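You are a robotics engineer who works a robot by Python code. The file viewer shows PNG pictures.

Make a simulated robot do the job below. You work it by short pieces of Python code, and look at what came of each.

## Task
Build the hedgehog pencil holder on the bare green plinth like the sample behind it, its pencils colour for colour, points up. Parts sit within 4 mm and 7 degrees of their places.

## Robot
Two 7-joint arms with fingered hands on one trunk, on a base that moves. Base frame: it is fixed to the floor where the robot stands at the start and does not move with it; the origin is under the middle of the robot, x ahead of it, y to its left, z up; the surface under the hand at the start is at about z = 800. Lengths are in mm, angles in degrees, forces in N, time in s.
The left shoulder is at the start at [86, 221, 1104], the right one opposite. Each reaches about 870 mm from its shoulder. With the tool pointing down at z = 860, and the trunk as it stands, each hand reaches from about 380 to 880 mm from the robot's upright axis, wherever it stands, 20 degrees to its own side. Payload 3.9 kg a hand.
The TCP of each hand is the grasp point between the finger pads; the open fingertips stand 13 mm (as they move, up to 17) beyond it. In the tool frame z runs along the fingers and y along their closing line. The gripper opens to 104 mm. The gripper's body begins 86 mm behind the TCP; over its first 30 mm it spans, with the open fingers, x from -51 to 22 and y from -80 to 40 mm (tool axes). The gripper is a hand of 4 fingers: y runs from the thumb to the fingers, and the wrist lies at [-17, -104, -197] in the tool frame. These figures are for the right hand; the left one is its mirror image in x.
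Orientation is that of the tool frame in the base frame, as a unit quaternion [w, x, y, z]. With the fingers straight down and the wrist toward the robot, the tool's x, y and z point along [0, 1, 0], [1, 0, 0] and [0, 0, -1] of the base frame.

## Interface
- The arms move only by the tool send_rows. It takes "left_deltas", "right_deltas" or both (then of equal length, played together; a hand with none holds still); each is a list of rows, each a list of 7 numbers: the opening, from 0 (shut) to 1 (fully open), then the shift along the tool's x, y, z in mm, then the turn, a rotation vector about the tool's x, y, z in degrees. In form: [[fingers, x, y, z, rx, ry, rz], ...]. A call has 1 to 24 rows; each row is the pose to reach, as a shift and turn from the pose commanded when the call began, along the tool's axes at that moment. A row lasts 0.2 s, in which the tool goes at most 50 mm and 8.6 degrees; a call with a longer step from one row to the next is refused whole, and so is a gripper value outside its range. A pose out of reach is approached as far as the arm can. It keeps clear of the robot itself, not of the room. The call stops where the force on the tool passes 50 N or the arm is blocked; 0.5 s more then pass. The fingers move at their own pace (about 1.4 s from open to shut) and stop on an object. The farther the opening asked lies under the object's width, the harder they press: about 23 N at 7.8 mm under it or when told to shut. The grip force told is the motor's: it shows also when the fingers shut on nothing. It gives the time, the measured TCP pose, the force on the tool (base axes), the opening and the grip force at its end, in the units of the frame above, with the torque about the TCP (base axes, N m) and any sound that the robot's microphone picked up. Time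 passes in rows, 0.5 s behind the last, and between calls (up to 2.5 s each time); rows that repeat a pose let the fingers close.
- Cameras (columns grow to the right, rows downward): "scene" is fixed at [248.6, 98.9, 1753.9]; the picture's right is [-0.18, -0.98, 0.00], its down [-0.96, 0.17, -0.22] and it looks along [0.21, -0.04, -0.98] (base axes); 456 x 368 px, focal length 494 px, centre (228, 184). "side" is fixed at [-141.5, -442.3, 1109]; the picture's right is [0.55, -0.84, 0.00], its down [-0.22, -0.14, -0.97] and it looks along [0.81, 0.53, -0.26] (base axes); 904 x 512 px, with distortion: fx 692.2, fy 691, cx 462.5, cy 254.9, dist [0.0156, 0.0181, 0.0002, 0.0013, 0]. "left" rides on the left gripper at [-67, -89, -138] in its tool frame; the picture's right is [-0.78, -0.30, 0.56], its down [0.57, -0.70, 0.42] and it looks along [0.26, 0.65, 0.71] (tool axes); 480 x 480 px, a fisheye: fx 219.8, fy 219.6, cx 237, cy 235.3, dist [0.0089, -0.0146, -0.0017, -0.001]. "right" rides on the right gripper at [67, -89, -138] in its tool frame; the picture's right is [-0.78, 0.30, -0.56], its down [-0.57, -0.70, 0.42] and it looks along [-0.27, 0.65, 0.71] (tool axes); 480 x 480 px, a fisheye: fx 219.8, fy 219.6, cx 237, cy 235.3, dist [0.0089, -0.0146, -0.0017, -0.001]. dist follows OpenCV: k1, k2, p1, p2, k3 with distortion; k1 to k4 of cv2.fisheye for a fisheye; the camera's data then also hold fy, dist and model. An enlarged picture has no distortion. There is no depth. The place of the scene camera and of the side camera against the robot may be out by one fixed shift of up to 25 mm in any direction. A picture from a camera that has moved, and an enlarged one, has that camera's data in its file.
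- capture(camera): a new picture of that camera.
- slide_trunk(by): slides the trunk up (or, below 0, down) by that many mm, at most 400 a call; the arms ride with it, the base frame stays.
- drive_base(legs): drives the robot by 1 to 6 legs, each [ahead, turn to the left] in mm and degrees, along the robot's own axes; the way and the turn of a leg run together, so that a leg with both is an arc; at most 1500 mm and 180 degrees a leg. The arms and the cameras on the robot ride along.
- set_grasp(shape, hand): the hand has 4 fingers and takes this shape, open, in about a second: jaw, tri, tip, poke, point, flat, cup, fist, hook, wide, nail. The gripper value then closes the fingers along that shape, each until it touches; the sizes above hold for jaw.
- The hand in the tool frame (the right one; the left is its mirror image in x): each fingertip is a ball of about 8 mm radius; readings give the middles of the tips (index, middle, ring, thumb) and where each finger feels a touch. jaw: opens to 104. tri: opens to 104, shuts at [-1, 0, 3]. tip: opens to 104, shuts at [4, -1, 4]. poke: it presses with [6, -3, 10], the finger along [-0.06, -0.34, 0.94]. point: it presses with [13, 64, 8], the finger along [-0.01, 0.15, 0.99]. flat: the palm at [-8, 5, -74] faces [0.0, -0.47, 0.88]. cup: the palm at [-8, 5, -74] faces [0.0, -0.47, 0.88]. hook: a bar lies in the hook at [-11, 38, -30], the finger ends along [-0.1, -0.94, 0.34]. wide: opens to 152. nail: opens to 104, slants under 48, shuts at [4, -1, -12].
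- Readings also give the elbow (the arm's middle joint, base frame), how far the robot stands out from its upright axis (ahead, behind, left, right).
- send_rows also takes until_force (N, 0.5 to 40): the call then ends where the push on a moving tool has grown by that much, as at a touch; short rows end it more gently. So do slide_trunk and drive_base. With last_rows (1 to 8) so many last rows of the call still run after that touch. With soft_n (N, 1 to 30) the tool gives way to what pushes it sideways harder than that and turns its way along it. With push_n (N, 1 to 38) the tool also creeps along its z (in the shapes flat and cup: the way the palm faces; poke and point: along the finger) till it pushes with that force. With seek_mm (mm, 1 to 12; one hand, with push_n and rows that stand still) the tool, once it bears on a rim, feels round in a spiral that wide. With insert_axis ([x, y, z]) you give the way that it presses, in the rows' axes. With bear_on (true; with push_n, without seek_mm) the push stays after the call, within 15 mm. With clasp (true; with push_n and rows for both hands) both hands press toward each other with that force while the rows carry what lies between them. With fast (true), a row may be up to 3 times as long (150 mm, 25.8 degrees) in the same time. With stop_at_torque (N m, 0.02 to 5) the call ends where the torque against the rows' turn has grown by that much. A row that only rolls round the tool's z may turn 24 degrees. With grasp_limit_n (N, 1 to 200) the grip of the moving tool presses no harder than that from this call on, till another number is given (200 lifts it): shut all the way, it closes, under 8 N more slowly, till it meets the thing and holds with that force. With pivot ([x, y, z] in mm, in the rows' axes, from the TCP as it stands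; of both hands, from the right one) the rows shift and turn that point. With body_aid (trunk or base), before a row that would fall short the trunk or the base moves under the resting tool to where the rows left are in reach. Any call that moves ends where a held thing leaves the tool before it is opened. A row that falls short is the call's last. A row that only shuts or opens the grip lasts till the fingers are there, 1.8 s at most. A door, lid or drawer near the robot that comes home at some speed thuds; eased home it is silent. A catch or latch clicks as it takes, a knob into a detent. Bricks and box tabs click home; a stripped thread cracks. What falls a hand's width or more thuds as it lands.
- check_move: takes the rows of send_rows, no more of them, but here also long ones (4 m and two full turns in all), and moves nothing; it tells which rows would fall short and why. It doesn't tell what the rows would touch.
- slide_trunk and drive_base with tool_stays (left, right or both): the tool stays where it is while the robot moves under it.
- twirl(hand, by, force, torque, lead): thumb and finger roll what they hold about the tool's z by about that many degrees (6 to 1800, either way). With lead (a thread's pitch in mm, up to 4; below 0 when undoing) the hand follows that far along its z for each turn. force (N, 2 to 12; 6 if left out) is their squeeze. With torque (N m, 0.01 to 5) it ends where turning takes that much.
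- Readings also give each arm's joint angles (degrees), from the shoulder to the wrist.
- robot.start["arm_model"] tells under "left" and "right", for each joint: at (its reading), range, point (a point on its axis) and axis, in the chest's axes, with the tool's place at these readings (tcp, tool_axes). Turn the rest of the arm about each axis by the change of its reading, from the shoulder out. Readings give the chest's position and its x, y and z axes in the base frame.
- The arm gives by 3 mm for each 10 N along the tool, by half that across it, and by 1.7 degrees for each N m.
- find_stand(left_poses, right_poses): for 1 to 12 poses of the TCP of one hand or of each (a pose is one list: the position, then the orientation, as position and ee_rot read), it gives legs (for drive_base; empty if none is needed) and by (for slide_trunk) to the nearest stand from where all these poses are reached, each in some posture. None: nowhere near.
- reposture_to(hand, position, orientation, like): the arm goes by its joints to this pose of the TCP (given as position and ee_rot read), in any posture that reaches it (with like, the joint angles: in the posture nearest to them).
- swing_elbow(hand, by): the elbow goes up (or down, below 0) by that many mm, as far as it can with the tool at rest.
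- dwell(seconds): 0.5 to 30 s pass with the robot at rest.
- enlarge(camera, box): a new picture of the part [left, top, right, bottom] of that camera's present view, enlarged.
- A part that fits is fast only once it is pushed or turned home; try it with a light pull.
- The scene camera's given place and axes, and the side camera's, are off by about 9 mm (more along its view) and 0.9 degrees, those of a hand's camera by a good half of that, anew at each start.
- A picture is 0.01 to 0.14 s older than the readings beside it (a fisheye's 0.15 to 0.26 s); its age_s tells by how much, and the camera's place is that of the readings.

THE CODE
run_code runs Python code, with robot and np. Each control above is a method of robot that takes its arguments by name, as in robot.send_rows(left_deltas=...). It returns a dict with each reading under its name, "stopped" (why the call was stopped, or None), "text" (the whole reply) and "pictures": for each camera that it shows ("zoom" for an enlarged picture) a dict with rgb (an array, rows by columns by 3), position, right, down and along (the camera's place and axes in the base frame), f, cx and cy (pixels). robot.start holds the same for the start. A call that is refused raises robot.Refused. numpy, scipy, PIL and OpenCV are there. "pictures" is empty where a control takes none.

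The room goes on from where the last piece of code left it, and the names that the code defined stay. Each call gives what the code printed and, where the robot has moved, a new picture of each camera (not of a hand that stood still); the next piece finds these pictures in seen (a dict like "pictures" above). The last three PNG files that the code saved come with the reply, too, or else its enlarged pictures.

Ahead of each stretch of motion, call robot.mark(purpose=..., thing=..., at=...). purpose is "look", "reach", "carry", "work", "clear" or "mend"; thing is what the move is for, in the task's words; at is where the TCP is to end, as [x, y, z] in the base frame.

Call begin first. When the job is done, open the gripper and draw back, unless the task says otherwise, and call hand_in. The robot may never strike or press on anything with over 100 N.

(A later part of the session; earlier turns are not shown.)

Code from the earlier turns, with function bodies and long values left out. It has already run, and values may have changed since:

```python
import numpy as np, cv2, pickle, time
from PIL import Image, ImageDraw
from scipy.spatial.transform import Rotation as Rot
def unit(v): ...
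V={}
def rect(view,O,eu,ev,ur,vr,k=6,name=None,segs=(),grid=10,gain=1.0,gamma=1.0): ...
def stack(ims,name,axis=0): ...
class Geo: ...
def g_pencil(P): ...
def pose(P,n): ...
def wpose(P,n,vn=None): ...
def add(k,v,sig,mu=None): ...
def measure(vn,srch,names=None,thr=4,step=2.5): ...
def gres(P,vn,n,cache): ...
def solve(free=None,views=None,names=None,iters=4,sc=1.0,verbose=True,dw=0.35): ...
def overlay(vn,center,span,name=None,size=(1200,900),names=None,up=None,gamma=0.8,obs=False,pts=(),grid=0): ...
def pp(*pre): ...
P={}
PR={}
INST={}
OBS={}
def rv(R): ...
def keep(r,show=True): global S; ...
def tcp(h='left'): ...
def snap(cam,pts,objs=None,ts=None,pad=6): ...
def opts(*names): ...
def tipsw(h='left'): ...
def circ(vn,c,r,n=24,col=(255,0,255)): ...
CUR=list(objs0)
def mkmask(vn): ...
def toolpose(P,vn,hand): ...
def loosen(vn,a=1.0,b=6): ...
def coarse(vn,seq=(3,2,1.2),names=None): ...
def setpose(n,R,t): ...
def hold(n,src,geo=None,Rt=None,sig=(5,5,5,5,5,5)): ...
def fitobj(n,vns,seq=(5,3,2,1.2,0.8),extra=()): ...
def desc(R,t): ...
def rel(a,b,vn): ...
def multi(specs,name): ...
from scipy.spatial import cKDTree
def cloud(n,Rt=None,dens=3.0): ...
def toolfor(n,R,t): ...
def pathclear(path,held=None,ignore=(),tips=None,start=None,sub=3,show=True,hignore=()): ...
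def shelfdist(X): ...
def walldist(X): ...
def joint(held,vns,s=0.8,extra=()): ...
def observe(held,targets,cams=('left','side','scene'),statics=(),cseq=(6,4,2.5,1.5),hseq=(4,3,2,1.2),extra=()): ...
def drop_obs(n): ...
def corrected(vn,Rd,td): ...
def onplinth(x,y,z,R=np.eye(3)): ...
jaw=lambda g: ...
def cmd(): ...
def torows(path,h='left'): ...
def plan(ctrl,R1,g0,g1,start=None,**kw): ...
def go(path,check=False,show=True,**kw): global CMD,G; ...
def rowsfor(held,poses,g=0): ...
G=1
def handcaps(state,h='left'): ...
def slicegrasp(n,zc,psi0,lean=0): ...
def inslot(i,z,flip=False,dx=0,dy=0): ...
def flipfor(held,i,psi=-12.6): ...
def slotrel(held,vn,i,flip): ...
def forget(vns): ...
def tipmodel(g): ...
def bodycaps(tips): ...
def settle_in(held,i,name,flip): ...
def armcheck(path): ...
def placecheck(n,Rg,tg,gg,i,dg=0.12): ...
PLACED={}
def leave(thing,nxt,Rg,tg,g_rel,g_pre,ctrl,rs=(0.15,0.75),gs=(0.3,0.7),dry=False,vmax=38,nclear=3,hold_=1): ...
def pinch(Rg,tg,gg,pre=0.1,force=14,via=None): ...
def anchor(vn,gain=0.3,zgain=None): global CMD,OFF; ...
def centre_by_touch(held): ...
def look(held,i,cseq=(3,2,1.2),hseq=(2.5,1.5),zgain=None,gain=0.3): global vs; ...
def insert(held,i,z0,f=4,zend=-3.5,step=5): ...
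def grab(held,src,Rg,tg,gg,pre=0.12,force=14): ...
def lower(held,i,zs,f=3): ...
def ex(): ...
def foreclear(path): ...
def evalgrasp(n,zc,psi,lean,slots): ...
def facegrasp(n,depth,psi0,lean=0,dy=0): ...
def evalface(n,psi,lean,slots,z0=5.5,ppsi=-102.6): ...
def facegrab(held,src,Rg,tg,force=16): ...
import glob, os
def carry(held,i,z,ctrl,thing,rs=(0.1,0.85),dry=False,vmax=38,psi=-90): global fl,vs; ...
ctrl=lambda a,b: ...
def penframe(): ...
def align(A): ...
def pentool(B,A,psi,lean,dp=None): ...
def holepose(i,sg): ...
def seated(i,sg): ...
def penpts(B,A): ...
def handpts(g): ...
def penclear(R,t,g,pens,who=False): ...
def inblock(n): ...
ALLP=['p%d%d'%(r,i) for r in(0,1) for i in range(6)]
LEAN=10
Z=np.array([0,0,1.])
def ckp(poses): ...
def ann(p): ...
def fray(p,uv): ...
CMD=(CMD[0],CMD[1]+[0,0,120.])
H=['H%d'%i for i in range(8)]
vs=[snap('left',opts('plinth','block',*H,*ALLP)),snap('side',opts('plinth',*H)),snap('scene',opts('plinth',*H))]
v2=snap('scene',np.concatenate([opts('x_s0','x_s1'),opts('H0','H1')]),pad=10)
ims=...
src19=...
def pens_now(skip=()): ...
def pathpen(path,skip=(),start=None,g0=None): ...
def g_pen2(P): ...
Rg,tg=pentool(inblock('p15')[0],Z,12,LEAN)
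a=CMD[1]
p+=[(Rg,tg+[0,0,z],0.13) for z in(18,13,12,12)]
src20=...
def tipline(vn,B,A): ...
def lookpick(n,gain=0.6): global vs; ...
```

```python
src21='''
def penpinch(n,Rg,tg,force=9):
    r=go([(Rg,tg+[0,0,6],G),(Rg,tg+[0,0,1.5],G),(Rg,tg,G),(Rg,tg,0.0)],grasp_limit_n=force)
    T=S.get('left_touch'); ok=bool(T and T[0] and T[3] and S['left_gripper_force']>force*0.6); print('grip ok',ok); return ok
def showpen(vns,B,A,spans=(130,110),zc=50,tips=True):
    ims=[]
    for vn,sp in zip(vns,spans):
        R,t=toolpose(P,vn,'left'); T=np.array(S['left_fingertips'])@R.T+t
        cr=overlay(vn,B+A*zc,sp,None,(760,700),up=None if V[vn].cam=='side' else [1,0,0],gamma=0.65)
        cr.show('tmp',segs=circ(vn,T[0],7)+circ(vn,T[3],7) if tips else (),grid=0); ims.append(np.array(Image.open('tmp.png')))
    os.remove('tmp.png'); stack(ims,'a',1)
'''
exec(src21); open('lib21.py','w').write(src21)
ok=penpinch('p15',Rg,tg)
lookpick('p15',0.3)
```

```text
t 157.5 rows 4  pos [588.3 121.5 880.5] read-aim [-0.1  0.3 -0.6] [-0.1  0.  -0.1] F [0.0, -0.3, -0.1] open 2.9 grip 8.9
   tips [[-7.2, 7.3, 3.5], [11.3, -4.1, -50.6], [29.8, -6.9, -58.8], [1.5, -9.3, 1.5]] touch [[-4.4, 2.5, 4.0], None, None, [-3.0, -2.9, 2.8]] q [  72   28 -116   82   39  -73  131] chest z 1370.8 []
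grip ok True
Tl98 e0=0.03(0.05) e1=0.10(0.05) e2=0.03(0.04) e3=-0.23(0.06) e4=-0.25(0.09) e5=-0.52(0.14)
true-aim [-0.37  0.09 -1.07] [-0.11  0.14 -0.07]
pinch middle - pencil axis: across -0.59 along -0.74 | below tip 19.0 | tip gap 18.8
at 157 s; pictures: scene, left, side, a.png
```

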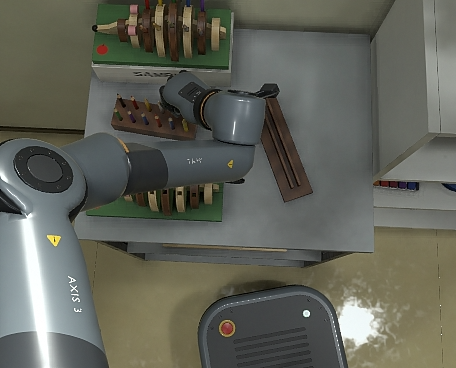

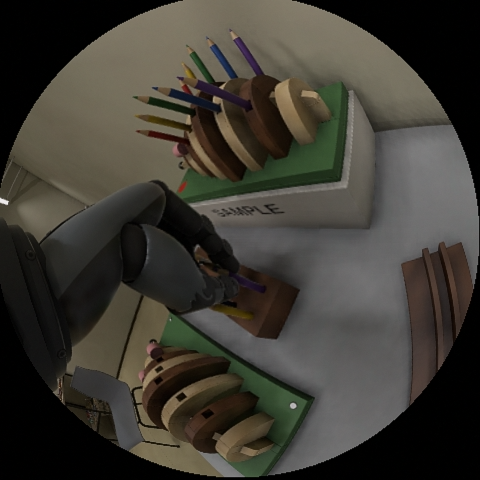

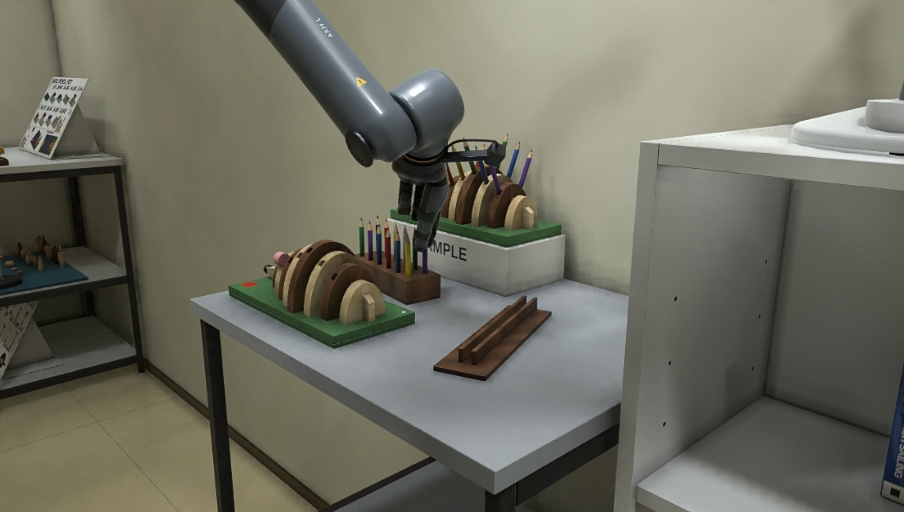

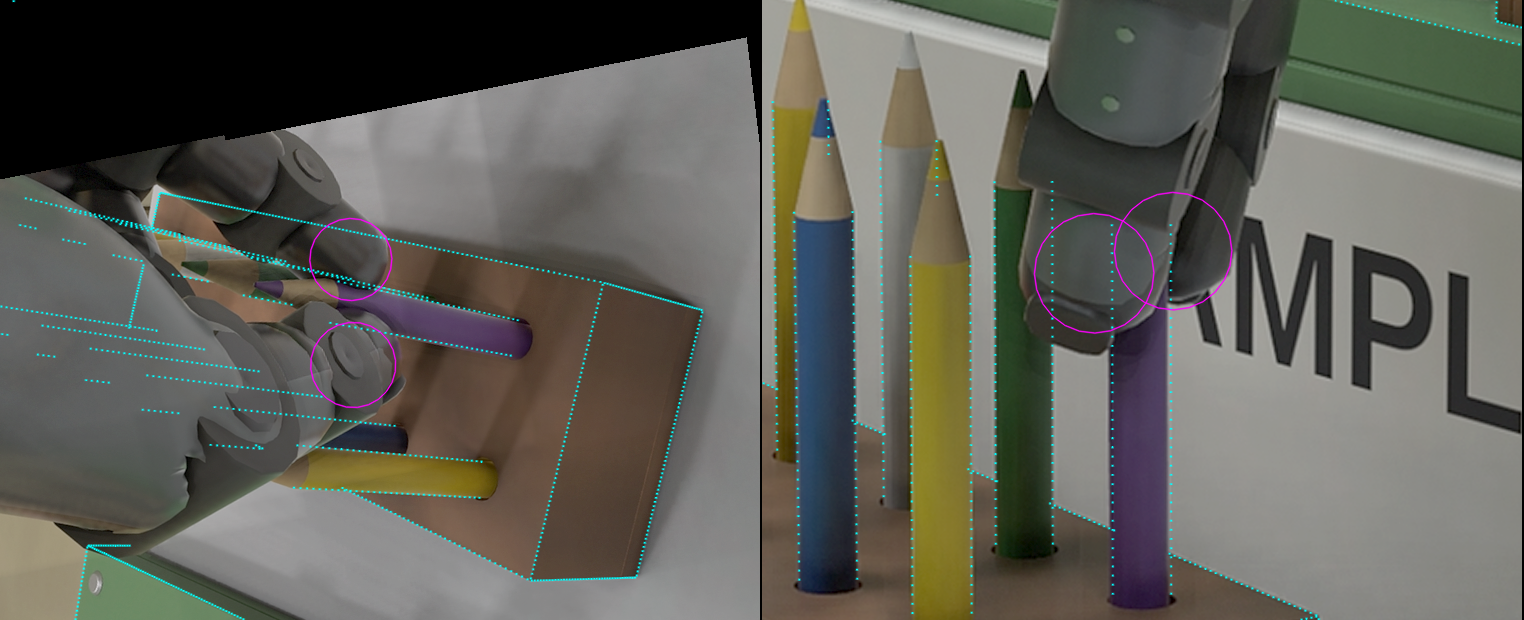

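```python
R0,t0=toolpose(P,vs[0],'left'); R,t=wpose(P,'p15'); hold('hp15','p15',geo=g_pen2,sig=(3,3,3,0,5,5)); setpose('hp15',R0.T@R,R0.T@(t-t0)); pp('hp15')
Rh,th=pentool(*seated(6,-1),-25,LEAN)
robot.mark(purpose='carry',thing='purple pencil',at=[float(x) for x in th])
a=CMD[1]; r=go([(CMD[0],a+[0,0,z],0) for z in(5,14,26,40,54,62,62)])
forget(vs); pts=np.concatenate([opts('hp15'),opts('hp15')+[0,0,-14],opts('hp15')+[0,0,14]])
vs=[snap('left',np.concatenate([pts,opts('block','H5','H6')])),snap('side',pts,pad=14)]
for vn in vs: mkmask(vn)
coarse(vs[0],(4,2.5,1.5,1.0),['block','plinth']+[k for k in ALLP if k in CUR]+H[2:7])
fitobj('hp15',vs,(4,2.5,1.5,1.0)); pp('hp15'); R,t=wpose(P,'hp15',vs[0]); print(desc(R,t)); showpen(vs,t,R[:,2],(130,110),40)
```

```text
hp15 x=-13.87(0.00) y=-8.26(0.00) z=72.29(0.00) yaw=53.37(0.00) rx=-2.94(0.00) ry=170.10(0.00)
t 159.4 rows 7  pos [588.6 122.8 944.1] read-aim [0.3 1.6 1.5] [ 0.  -0.  -0.1] F [-1.0, -0.1, 0.6] open 2.5 grip 8.5
   tips [[-7.2, 7.3, 3.5], [11.5, -2.2, -56.7], [30.6, -5.0, -63.6], [0.1, -8.7, 2.6]] touch [[-5.1, 1.8, 4.5], None, None, [-1.9, -3.8, 3.0]] q [  79   35 -114   94   42  -77  130] chest z 1368.1 []
n 102 par 5 median |r| {'left_149': 0.096, 'side_150': 0.1}
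hp15 x=-14.79(0.49) y=-10.47(0.52) z=71.85(2.94) yaw=53.37(0.00) rx=-2.46(0.21) ry=168.80(0.56)
xyz [589.09 117.91 868.16] yaw -109.69 rx -0.33 ry -1.30
at 159 s; pictures: scene, left, side, a.png
```

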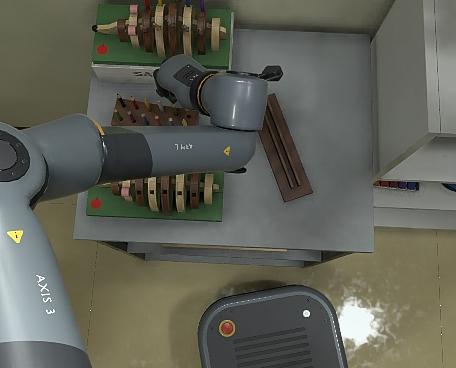

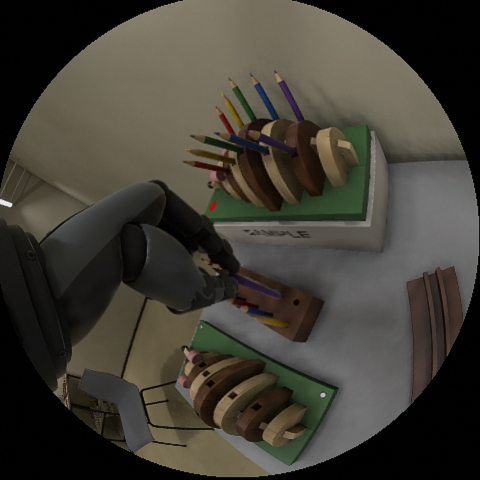

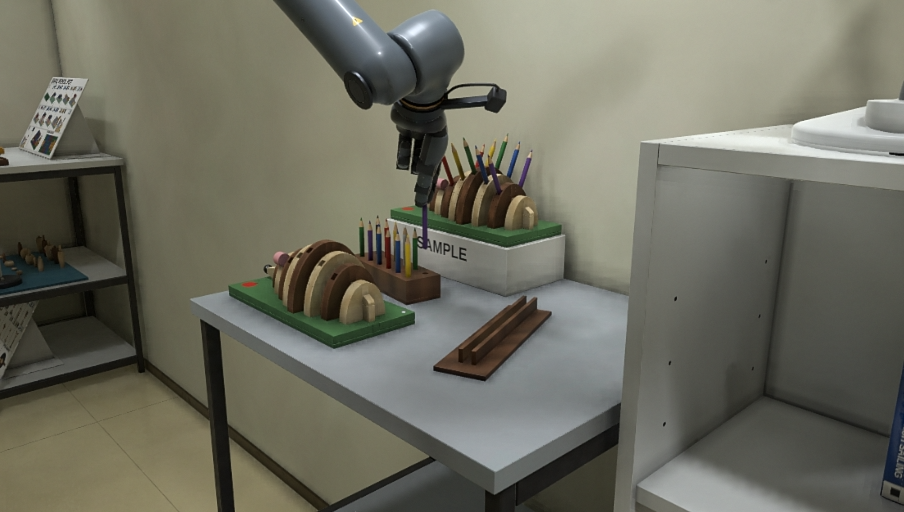

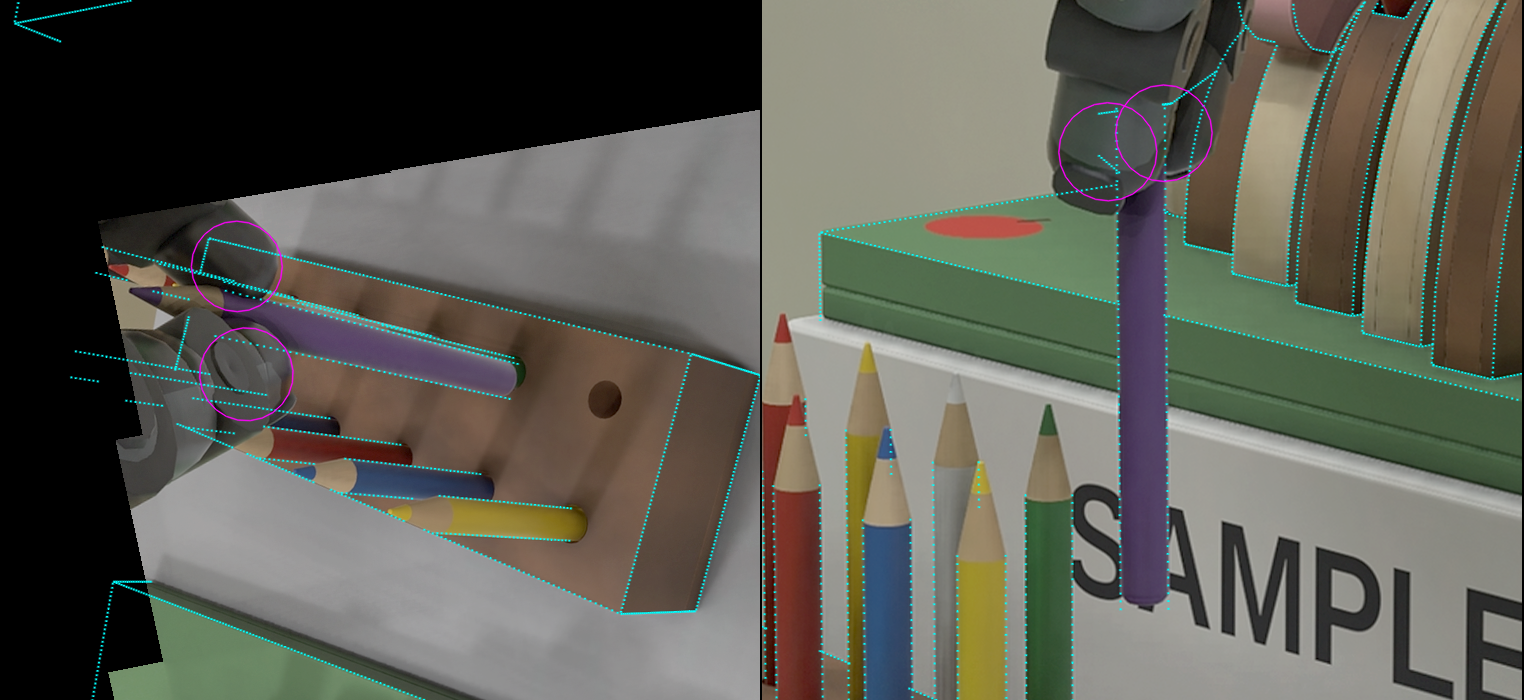

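```python
R,t=wpose(P,'hp15',vs[0]); A=R[:,2]; ims=[]
v=V[vs[1]]; eu=unit(np.cross(t-v.C,A))
ims.append(rect(v,t,eu,A,(-8,8),(-5,15),k=36,grid=2,gamma=0.6))
v=V[vs[0]]; eu=unit(np.cross(t-v.C,A))
ims.append(rect(v,t,eu,A,(-8,8),(-14,16),k=24,grid=2,gamma=0.6))
ims.append(rect(v,t,eu,A,(-8,8),(66,96),k=24,grid=2,gamma=0.6))
B,A2=inblock('p14'); v=V[vs[1]]; ims.append(rect(v,B,unit(np.cross(B-v.C,A2)),A2,(-8,8),(72,92),k=36,grid=2,gamma=0.6))
stack(ims,'s2',1)
```

```text
at 159 s; pictures: s2.png
```

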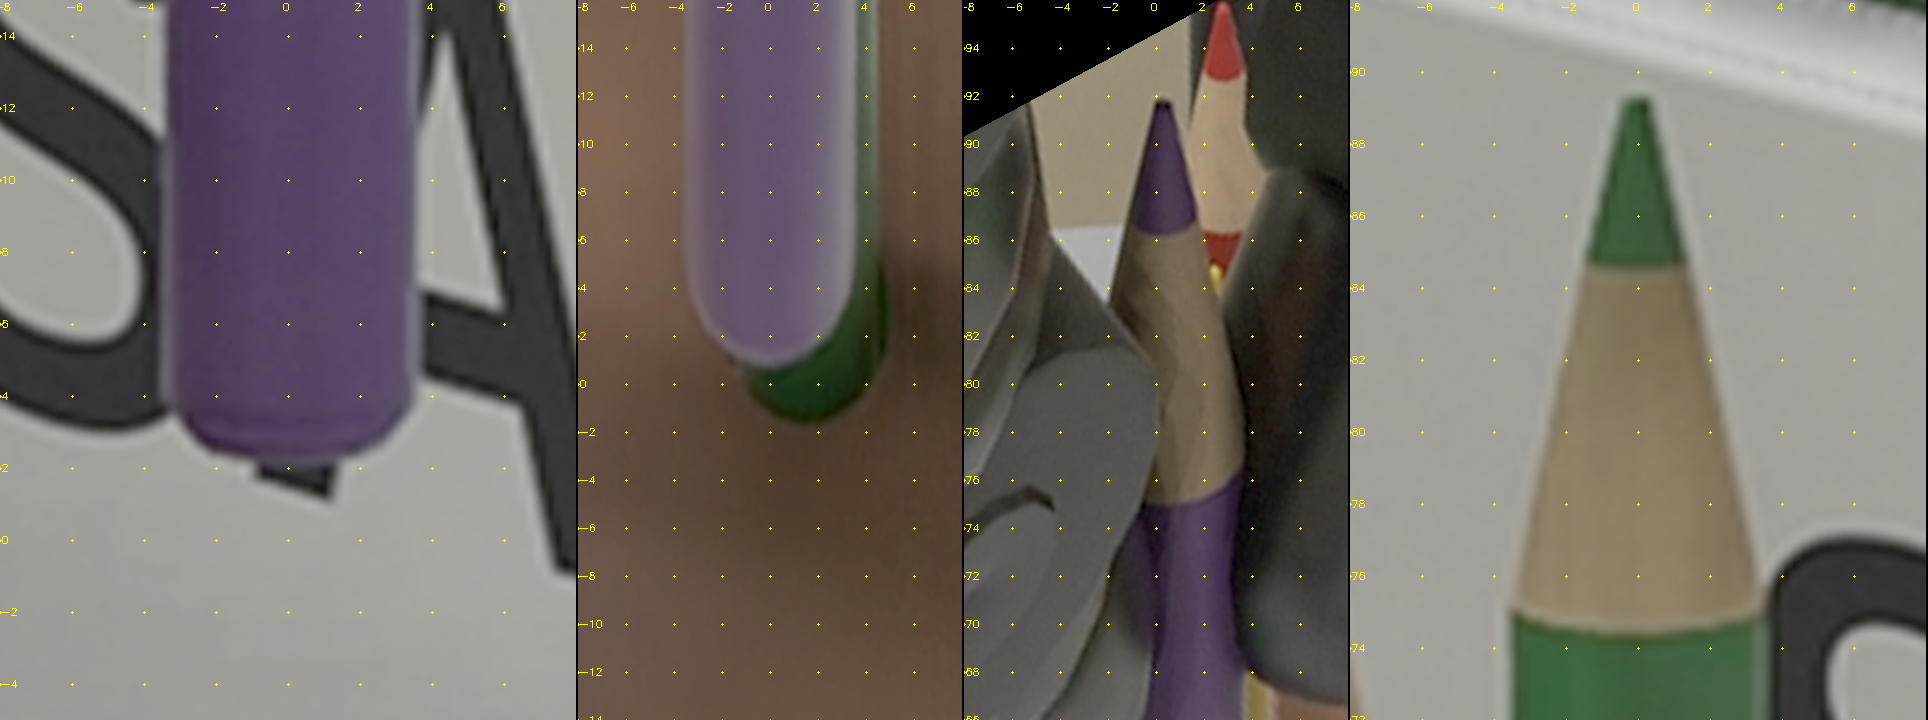

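```python
src22='''
NR=24
def g_pen3(P):
    g=Geo(); r=P['pe.r']; L=P['pf.L']; c=14.2
    g.edge((0,0,1.5),(0,0,L-c),r); g.edge((0,0,1.5),(0,0,L-c),-r)
    for z,q in((1.0,r),(0.,r-1.0),(L-c,r),(L-4.7,1.37)):
        for a in np.arange(NR)*2*np.pi/NR:
            u=np.array([np.cos(a),np.sin(a),0]); w=np.array([-np.sin(a),np.cos(a),0])*0.8; m=u*q+[0,0,z]; g.edge(tuple(m-w),tuple(m+w))
    g.prism([(0.9*r*np.cos(q),0.9*r*np.sin(q)) for q in np.arange(12)*np.pi/6],2,0.8,L-c,edges=False)
    return g
def penmeasure(vn,n,s):
    measure(vn,s,[n],step=1.2)
    if n not in OBS[vn]: return
    idx,D,wt,X=OBS[vn][n]; R,t=wpose(P,n,vn); ring=np.where(idx<2,-1,(idx-2)//NR); a=((idx-2)%NR)*2*np.pi/NR
    c=R.T@(V[vn].C-t); face=(np.cos(a)*c[0]+np.sin(a)*c[1])/np.linalg.norm(c[:2]); steep=c[2]/np.linalg.norm(c)>0.68
    ok=(ring<0)|((face>0.55)&(ring!=(1 if steep else 0)))
    OBS[vn][n]=(idx[ok],D[ok],(wt*np.where(ring<0,1,np.where(ring==3,0.7,1.5)))[ok],X[ok])
def fitpen(n,vns,seq=(4,2.5,1.5,1.0),extra=(),names=None):
    for s in seq:
        for vn in vns: penmeasure(vn,n,s)
        solve(free=lambda k:k.startswith(n+'.') or any(k.startswith(e) for e in extra),views=vns,names=names or [n],iters=2,sc=max(1,s*1.5),verbose=s==seq[-1])
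def pens_now(skip=()): return [inblock(n) for n in CUR if INST[n]['geo'] in(g_pencil,g_pen2,g_pen3) and n not in skip and not n.startswith('x_') and INST[n].get('parent')!='left']
'''
exec(src22); open('lib22.py','w').write(src22)
add('pf.L',89.3,2.0); INST['hp15']['geo']=g_pen3
k0=V[vs[0]].key['left']; pp(k0)
for i in range(6): add('Tside.e%d'%i,0,0.12 if i<3 else 0.6)
V[vs[1]].key['left']='Tside'
R,t=pose(P,'hp15'); setpose('hp15',R,t+R[:,2]*1.0)
fitpen('hp15',vs,(4,3,2,1.2,0.8),extra=('pf.L','Tside')); pp('hp15','pf','Tside')
R,t=wpose(P,'hp15',vs[1]); A=R[:,2]; print(desc(R,t)); 
ims=[overlay(vs[0],wpose(P,'hp15',vs[0])[1]+A*50,80,None,(900,500),up=[1,0,0],gamma=0.6,obs=True).img,overlay(vs[1],t+A*15,60,None,(700,500),gamma=0.6,obs=True).img]; stack(ims,'s2',1)
R,t=pose(P,'hp15'); T=np.array(S['left_fingertips']); m=(T[0]+T[3])/2; print('pinch mid in pencil frame',R.T@(m-t))
```

```text
Tl100 e0=-0.10(0.07) e1=0.13(0.06) e2=0.09(0.03) e3=0.06(0.12) e4=0.15(0.13) e5=-2.01(0.15)
n 142 par 12 median |r| {'left_149': 0.146, 'side_150': 0.089}
hp15 x=-13.24(0.24) y=-8.51(0.32) z=71.10(0.70) yaw=53.37(0.00) rx=-2.45(0.19) ry=168.99(0.54)
pf L=89.12(0.67)
Tside e0=-0.05(0.12) e1=-0.03(0.12) e2=0.00(0.12) e3=0.50(0.54) e4=-0.99(0.41) e5=-0.77(0.52)
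xyz [590.48 119.04 870.57] yaw -109.78 rx -0.21 ry -1.01
pinch mid in pencil frame [ 1.18 -0.21 69.17]
at 159 s; pictures: s2.png
```

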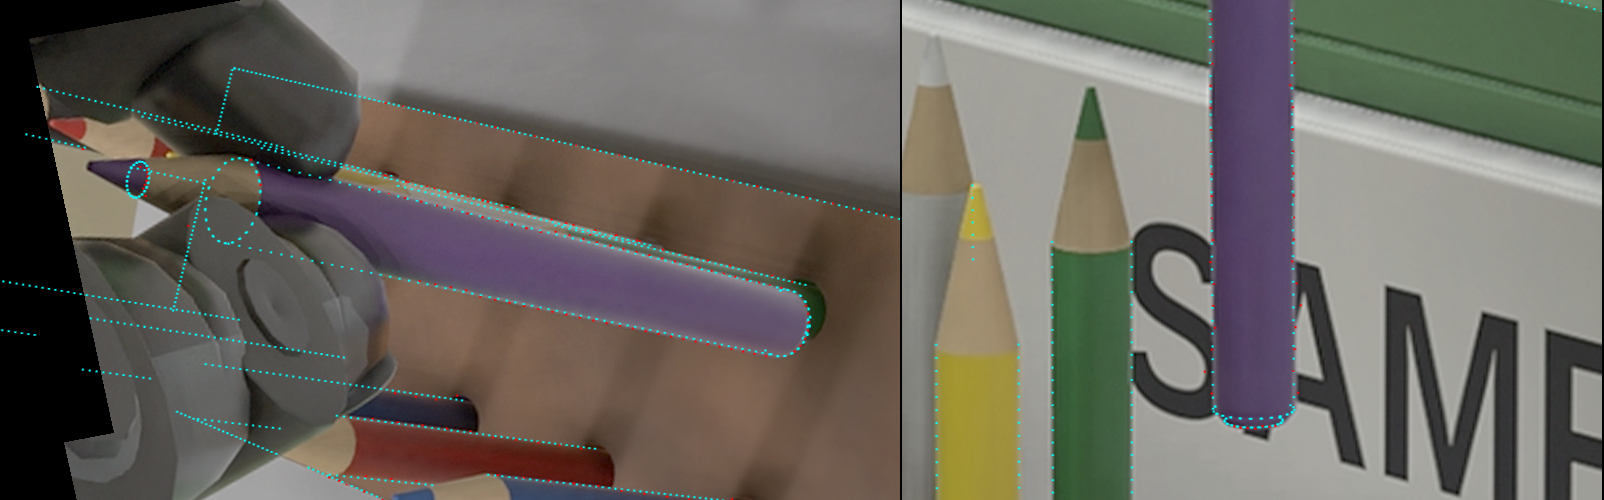

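```python
src23='''
def rot2(a,b):
    ax=np.cross(a,b); s=np.linalg.norm(ax); return np.eye(3) if s<1e-9 else Rot.from_rotvec(ax/s*np.arctan2(s,a@b)).as_matrix()
def penat(held,B,A,psi,Rn=None):
    Rh,th=pose(P,held); Rn=pentool(B,A,psi,LEAN)[0] if Rn is None else Rn; R=rot2(Rn@Rh[:,2],A)@Rn; return R,B-R@th
def penplan(held,ctrl,R1,**kw):
    th=pose(P,held)[1]; p=plan(ctrl,R1,G,G,start=(CMD[0],CMD[1]+CMD[0]@th),**kw); return [(R,B-R@th,g) for R,B,g in p]
def heldclear(held,path,ignore=(),start=None,sub=4):
    names=[n for n in CUR if n not in ignore and n!='shelf' and INST[n].get('parent')!='left']; X=[]; Q=[]; lab=[]
    for n in names:
        if INST[n]['geo'] in(g_pencil,g_pen2,g_pen3): x,q=penpts(*inblock(n))
        else: x=cloud(n,dens=2.); q=np.zeros(len(x))
        X.append(x); Q.append(q); lab+=[n]*len(x)
    X=np.concatenate(X); Q=np.concatenate(Q); tree=cKDTree(X); Rh,th=pose(P,held); Hh=th+Rh[:,2]*np.arange(3,80,3.)[:,None]; prev=start or CMD; w={}
    for j,(R1,t1,g) in enumerate(path):
        v=rv(prev[0].T@R1)
        for s in(np.arange(sub)+1)/sub:
            Y=Hh@(prev[0]@Rot.from_rotvec(v*s).as_matrix()).T+prev[1]+(t1-prev[1])*s; d,i=tree.query(Y); d=d-Q[i]-3.5; k=d.argmin()
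            if d[k]<w.get(lab[i[k]],(1e9,))[0]: w[lab[i[k]]]=(d[k],j)
        prev=(R1,t1)
    print('pencil to:',', '.join('%s %.1f (row %d)'%(k,*v) for k,v in sorted(w.items(),key=lambda x:x[1][0])[:5]))
def holerel(held,vn,i,sg):
    R,t=wpose(P,held,vn); C,A=holepose(i,sg); ex_=wpose(P,'SP')[0][:,0]; ex_=unit(ex_-A*(ex_@A)); ey=np.cross(A,ex_)*sg; d=t-C; a=R[:,2]
    print('end: along spine %.2f outward %.2f height %.2f | lean spine %.1f outward %.1f'%(d@ex_,d@ey,d@A,np.degrees(a@ex_),np.degrees(a@ey))); return np.array([d@ex_,d@ey,d@A])
def lookhole(held,i,sg,seq=(4,2.5,1.5,1.0),gain=0.7,zgain=0.5,cams=('left','side','scene')):
    global vs
    forget(vs); o=opts(held); C,A=holepose(i,sg); R0,t0=tcp(); Rh,th=pose(P,held); tip=t0+R0@(th+Rh[:,2]*92); o=np.concatenate([o,[tip],o-A*6])
    nb=[PLACED[j] for j in range(max(0,i-2),min(8,i+3))]
    vs=[snap(c,np.concatenate([o,opts(*nb,'plinth')]) if c=='left' else np.concatenate([o,opts(PLACED[i])]),pad=10) for c in cams]
    for vn in vs: mkmask(vn)
    st=['plinth']+H; k=V[vs[0]].key['left']; coarse(vs[0],seq,st); loosen(vs[0],0.3,2.0)
    for vn in vs[1:]: measure(vn,1.0,st)
    fitpen(held,vs,seq,extra=(k+'.',),names=st+[held])
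    for vn in vs: measure(vn,0.8,st)
    fitpen(held,vs,(0.8,),extra=(k+'.',PLACED[i]+'.'),names=st+[held])
    pp(held,k); anchor(vs[0],gain,zgain); e=holerel(held,vs[0],i,sg); R,t=wpose(P,held,vs[0])
    multi([(vs[0],t+R[:,2]*14,60,(640,560)),(vs[1],t+R[:,2]*30,130,(640,560))]+[(vn,t+R[:,2]*20,100,(600,560)) for vn in vs[2:]],'a'); return e
'''
exec(src23); open('lib23.py','w').write(src23); PR['pf.L']=(P['pf.L'],0.5)
anchor(vs[1],0.5)
i,sg,psi=6,-1,-25; C,A=holepose(i,sg); R1,t1=penat('hp15',C+A*10,A,psi); B0=CMD[1]+CMD[0]@pose(P,'hp15')[1]
p=penplan('hp15',[B0+[0,-5,45],B0+[-60,-10,62],C+A*62+[20,-5,0],C+A*30,C+A*10],R1,rs=(0.1,0.8),vmax=32)
print(len(p)); heldclear('hp15',p); pathpen(p); pathclear(p,tips=tipmodel)
for R,t,g in p: print(np.round(t+R@pose(P,'hp15')[1]),end=' ')
print(robot.check_move(left_deltas=torows(p+[penat('hp15',C-A*25,A,psi)+(0,)]))['text'])
```

```text
true-aim [0.77 0.62 0.71] [-0.05 -0.08 -0.14]
10
pencil to: H6 8.8 (row 9), p14 18.9 (row 0), H5 18.9 (row 8), p05 19.4 (row 1)
hand to pencils (42.8, 'thumbtip', 0)
clearance: thumbtip-p05 44.2 (row 0), indextip-p14 45.4 (row 0), indexbase-x_p5n 54.7 (row 0), indextip-H5 62.0 (row 9), middlebase-x_p4n 71.9 (row 0), thumbtip-H4 77.7 (row 8)
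[589. 117. 884.] [577. 114. 909.] [551. 113. 923.] [527. 114. 927.] [504. 117. 928.] [479. 121. 927.] [450. 127. 923.] [424. 133. 909.] [419. 134. 888.] [422. 133. 877.] every row is in reach
left fingertips at the last pose, as now bent (base frame): [[414.0, 131.0, 912.0], [374.0, 146.0, 960.0], [369.0, 165.0, 966.0], [400.0, 139.0, 905.0]]
at 159 s; pictures: scene, side
```

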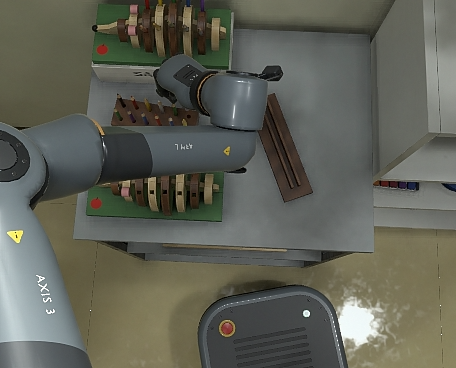

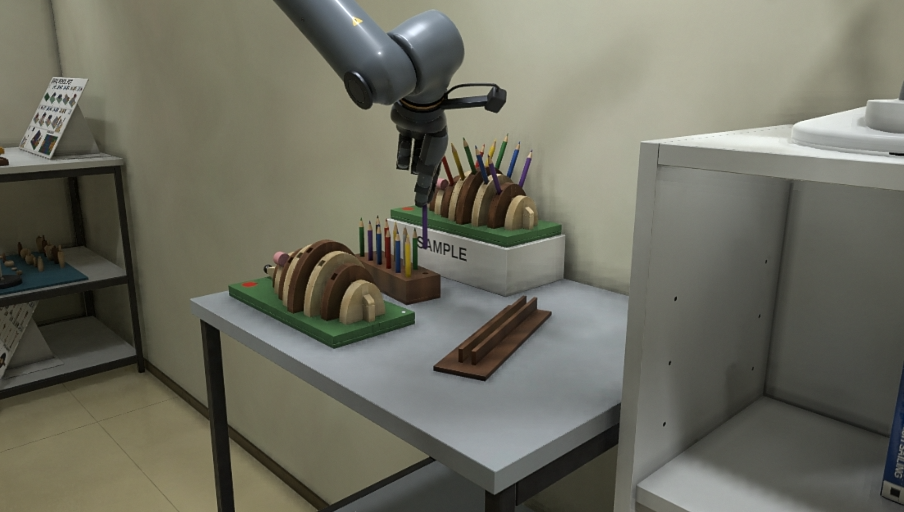

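```python
p=penplan('hp15',[B0+[0,-5,45],B0+[-60,-10,62],C+A*62+[20,-5,0],C+A*34,C+A*17],R1,rs=(0.1,0.8),vmax=32)
p+=[penat('hp15',C+A*d,A,psi)+(0,) for d in(12,9,9,9)]
r=go(p,check=True); e=lookhole('hp15',i,sg)
```

```text
t 162.3 rows 14  pos [392.9 142.5 943.1] read-aim [-0.6  0.2  0.5] [ 0.5  0.  -0.1] F [0.25, -0.18, 0.17] open 2.2 grip 9.0
   tips [[-7.2, 7.3, 3.5], [11.5, -2.2, -56.7], [30.1, -3.9, -64.2], [0.1, -8.7, 2.6]] touch [[-4.6, 3.0, 3.8], None, None, [-3.7, -4.3, 2.8]] q [  49   56 -124  120  -39  -91  131] chest z 1368.4 []
n 1841 par 11 median |r| {'left_151': 0.072, 'side_152': 0.071, 'scene_153': 0.052}
n 1850 par 17 median |r| {'left_151': 0.068, 'side_152': 0.071, 'scene_153': 0.051}
hp15 x=-14.14(0.25) y=-5.78(0.25) z=71.00(0.28) yaw=53.37(0.00) rx=-3.63(0.16) ry=170.80(0.23)
Tl102 e0=0.07(0.04) e1=0.12(0.08) e2=0.16(0.04) e3=0.58(0.16) e4=0.42(0.08) e5=-1.35(0.10)
true-aim [ 0.03  0.57 -0.86] [0.52 0.16 0.04]
end: along spine -0.64 outward -2.00 height 8.53 | lean spine 1.0 outward 1.8
at 162 s; pictures: scene, left, side, a.png
```

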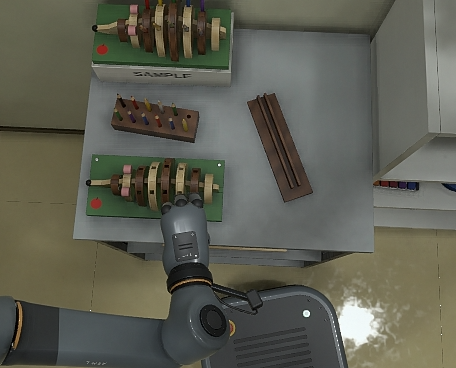

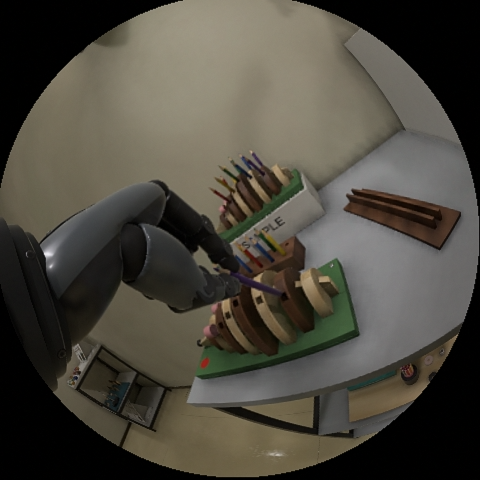

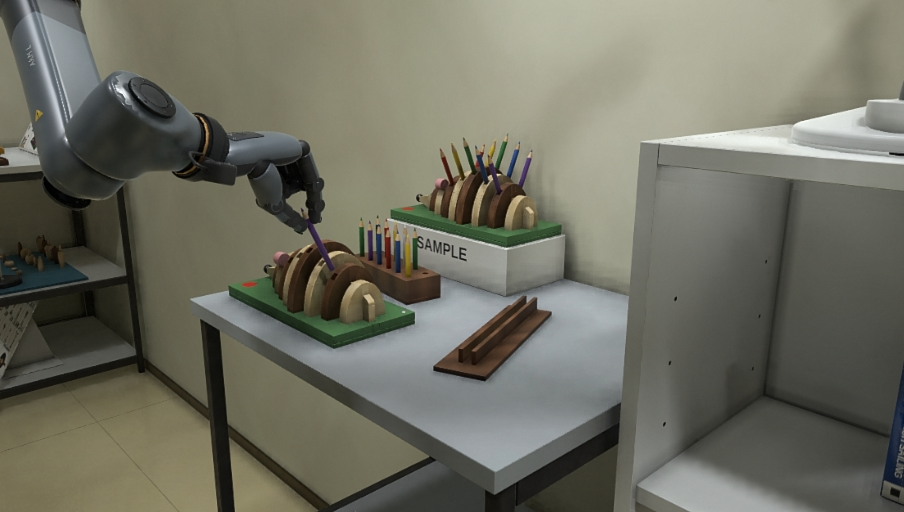

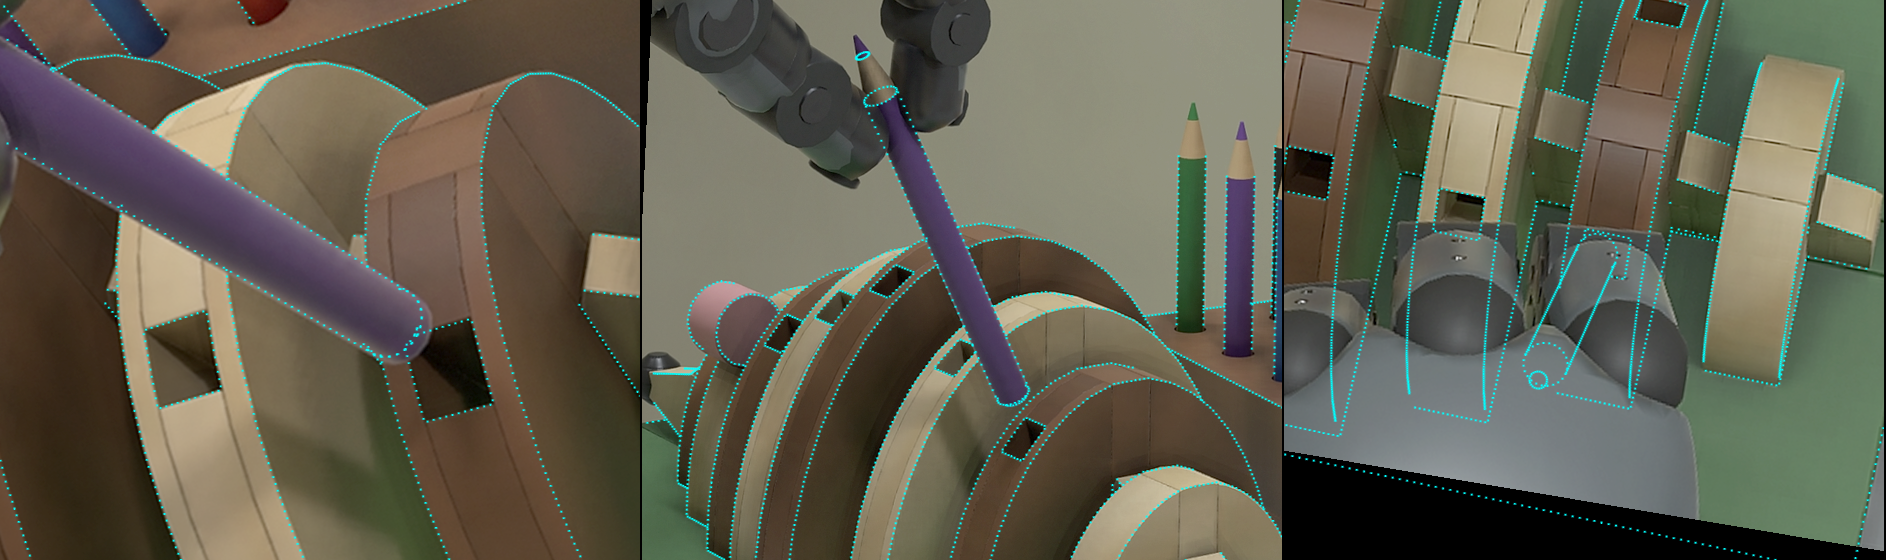

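```python
held='hp15'
for vn in vs[:2]:
    penmeasure(vn,held,2.0); idx,D,wt,X=OBS[vn][held]; res_=gres(P,vn,held,{}); ring=np.where(idx<2,-1-idx,(idx-2)//NR)
    for k in np.unique(ring): print(vn,k,(ring==k).sum(),np.round(res_[ring==k][:12],2),np.round(wt[ring==k].mean(),1))
R,t=wpose(P,held,vs[0]); stack([overlay(vs[0],t+R[:,2]*2,24,None,(700,600),up=[1,0,0],gamma=0.6,obs=True).img,overlay(vs[1],t+R[:,2]*2,24,None,(600,600),gamma=0.6,obs=True).img,overlay(vs[0],t+R[:,2]*78,30,None,(600,600),up=[1,0,0],gamma=0.6,obs=True).img],'s2',1); print(V[vs[0]].C)
```

```text
left_151 -2 27 [ 0.26  0.26  0.27  0.27  0.28  0.29  0.29  0.3   0.31 -0.17 -0.14 -0.12] 6.7
left_151 -1 33 [-0.1  -0.11 -0.11 -0.15  0.48 -0.09 -0.07 -0.08 -0.08 -0.08 -0.08 -0.08] 6.7
left_151 0 5 [-1.21 -1.12 -0.95 -0.94 -1.12] 10.0
left_151 2 3 [-0.2  -0.14 -0.08] 10.0
left_151 3 7 [-0.05 -0.01  0.01  0.07 -0.13 -0.13 -0.11] 4.7
side_152 -2 31 [-0.11 -0.11 -0.13 -0.14 -0.16  0.06 -0.18 -0.08  0.06 -0.01  0.22  0.21] 6.2
side_152 -1 31 [-0.09  0.4  -0.1   0.39  0.36  0.35  0.16  0.05  0.03  0.03  0.26 -0.14] 6.2
side_152 1 8 [ 0.    0.02  0.07  0.08  0.1   0.09 -0.06 -0.02] 9.2
side_152 2 5 [ 0.02  0.01 -0.02 -0.05 -0.06] 9.6
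side_152 3 8 [0.14 0.14 0.12 0.11 0.09 0.1  0.26 0.16] 4.5
[ 243.96   65.46 1005.83]
at 162 s; pictures: s2.png
```

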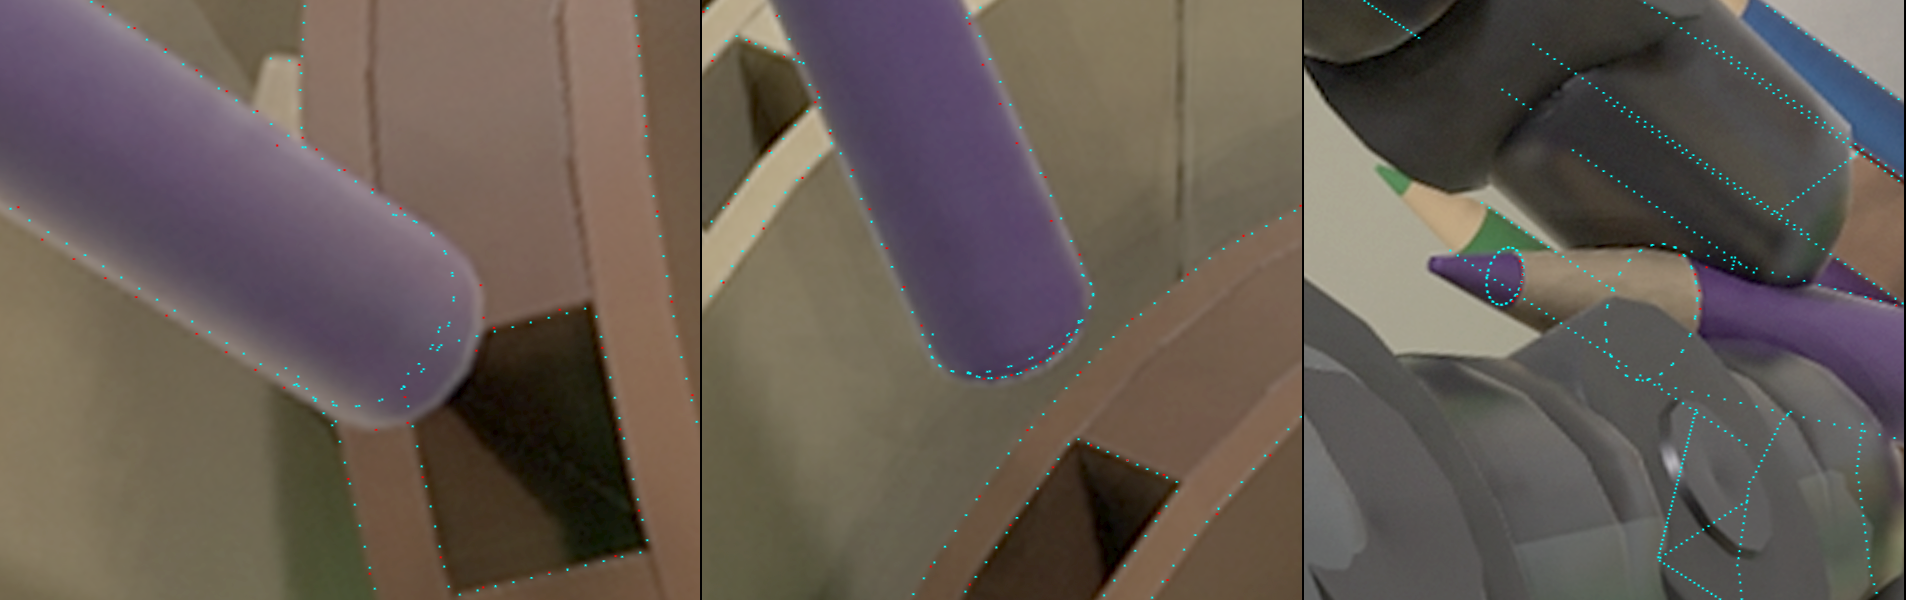

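```python
src24='''
def penmeasure(vn,n,s):
    measure(vn,s,[n],step=1.2)
    if n not in OBS[vn]: return
    idx,D,wt,X=OBS[vn][n]; R,t=wpose(P,n,vn); ring=np.where(idx<2,-1,(idx-2)//NR); a=((idx-2)%NR)*2*np.pi/NR
    c=R.T@(V[vn].C-t); face=(np.cos(a)*c[0]+np.sin(a)*c[1])/np.linalg.norm(c[:2]); steep=c[2]/np.linalg.norm(c)>0.68
    ok=(ring<0)|((face>0.55)&(ring!=(1 if steep else 0)))
    OBS[vn][n]=(idx[ok],D[ok],(wt*np.where(ring<0,0.35,np.where(ring==3,0.5,0.7)))[ok],X[ok])
def fitpen(n,vns,seq=(4,2.5,1.5,1.0),extra=(),names=None):
    for s in seq:
        for vn in vns: penmeasure(vn,n,s)
        solve(free=lambda k:k.startswith(n+'.') or any(k.startswith(e) for e in extra),views=vns,names=names or [n],iters=2,sc=max(1.5,s*2),verbose=False)
def penres(n,vns):
    for vn in vns:
        if n not in OBS.get(vn,{}): continue
        idx=OBS[vn][n][0]; r_=gres(P,vn,n,{}); ring=np.where(idx<2,-1-idx,(idx-2)//NR)
        print(' ',vn,' '.join('%d:%.2f(%d)'%(k,np.median(r_[ring==k]),(ring==k).sum()) for k in np.unique(ring)),end=' |')
    print()
'''
exec(src24); open('lib24.py','w').write(src24)
print(S['left_position'],toolpose(P,vs[0],'left')[1]); old=toolpose(P,vs[0],'left')
r=robot.dwell(seconds=0.5); keep(r,False); print(S['t'],S['left_position'],S['left_fingertips'])
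sv=CMD; e=lookhole('hp15',i,sg,gain=0,zgain=0); penres(held,vs); new=toolpose(P,vs[0],'left'); print('moved',np.round(new[1]-old[1],2),np.round(np.degrees(rv(new[0]@old[0].T)),2))
```

```text
[392.9, 142.5, 943.1] [393.48 142.92 941.75]
162.8 [392.8, 142.6, 943.1] [[-7.2, 7.3, 3.5], [11.5, -2.2, -56.7], [30.1, -3.9, -64.2], [0.1, -8.7, 2.6]]
hp15 x=-15.05(0.31) y=-7.10(0.30) z=70.43(0.44) yaw=53.37(0.00) rx=-3.66(0.31) ry=170.19(0.37)
Tl104 e0=0.13(0.04) e1=0.07(0.08) e2=-0.02(0.04) e3=0.73(0.16) e4=0.03(0.08) e5=-0.94(0.11)
true-aim [ 0.05 -0.12 -0.02] [ 0.1  -0.09 -0.03]
end: along spine 0.87 outward -1.27 height 9.14 | lean spine 0.4 outward 1.5
  left_154 -2:0.11(28) -1:-0.10(34) 0:-0.08(7) 2:0.10(3) 3:0.16(7) |  side_155 -2:-0.04(31) -1:-0.02(32) 1:0.27(8) 2:-0.23(6) 3:-0.14(8) |
moved [ 0.04 -0.29  0.41] [-0.06 -0.13 -0.04]
at 163 s; pictures: scene, side, a.png
```

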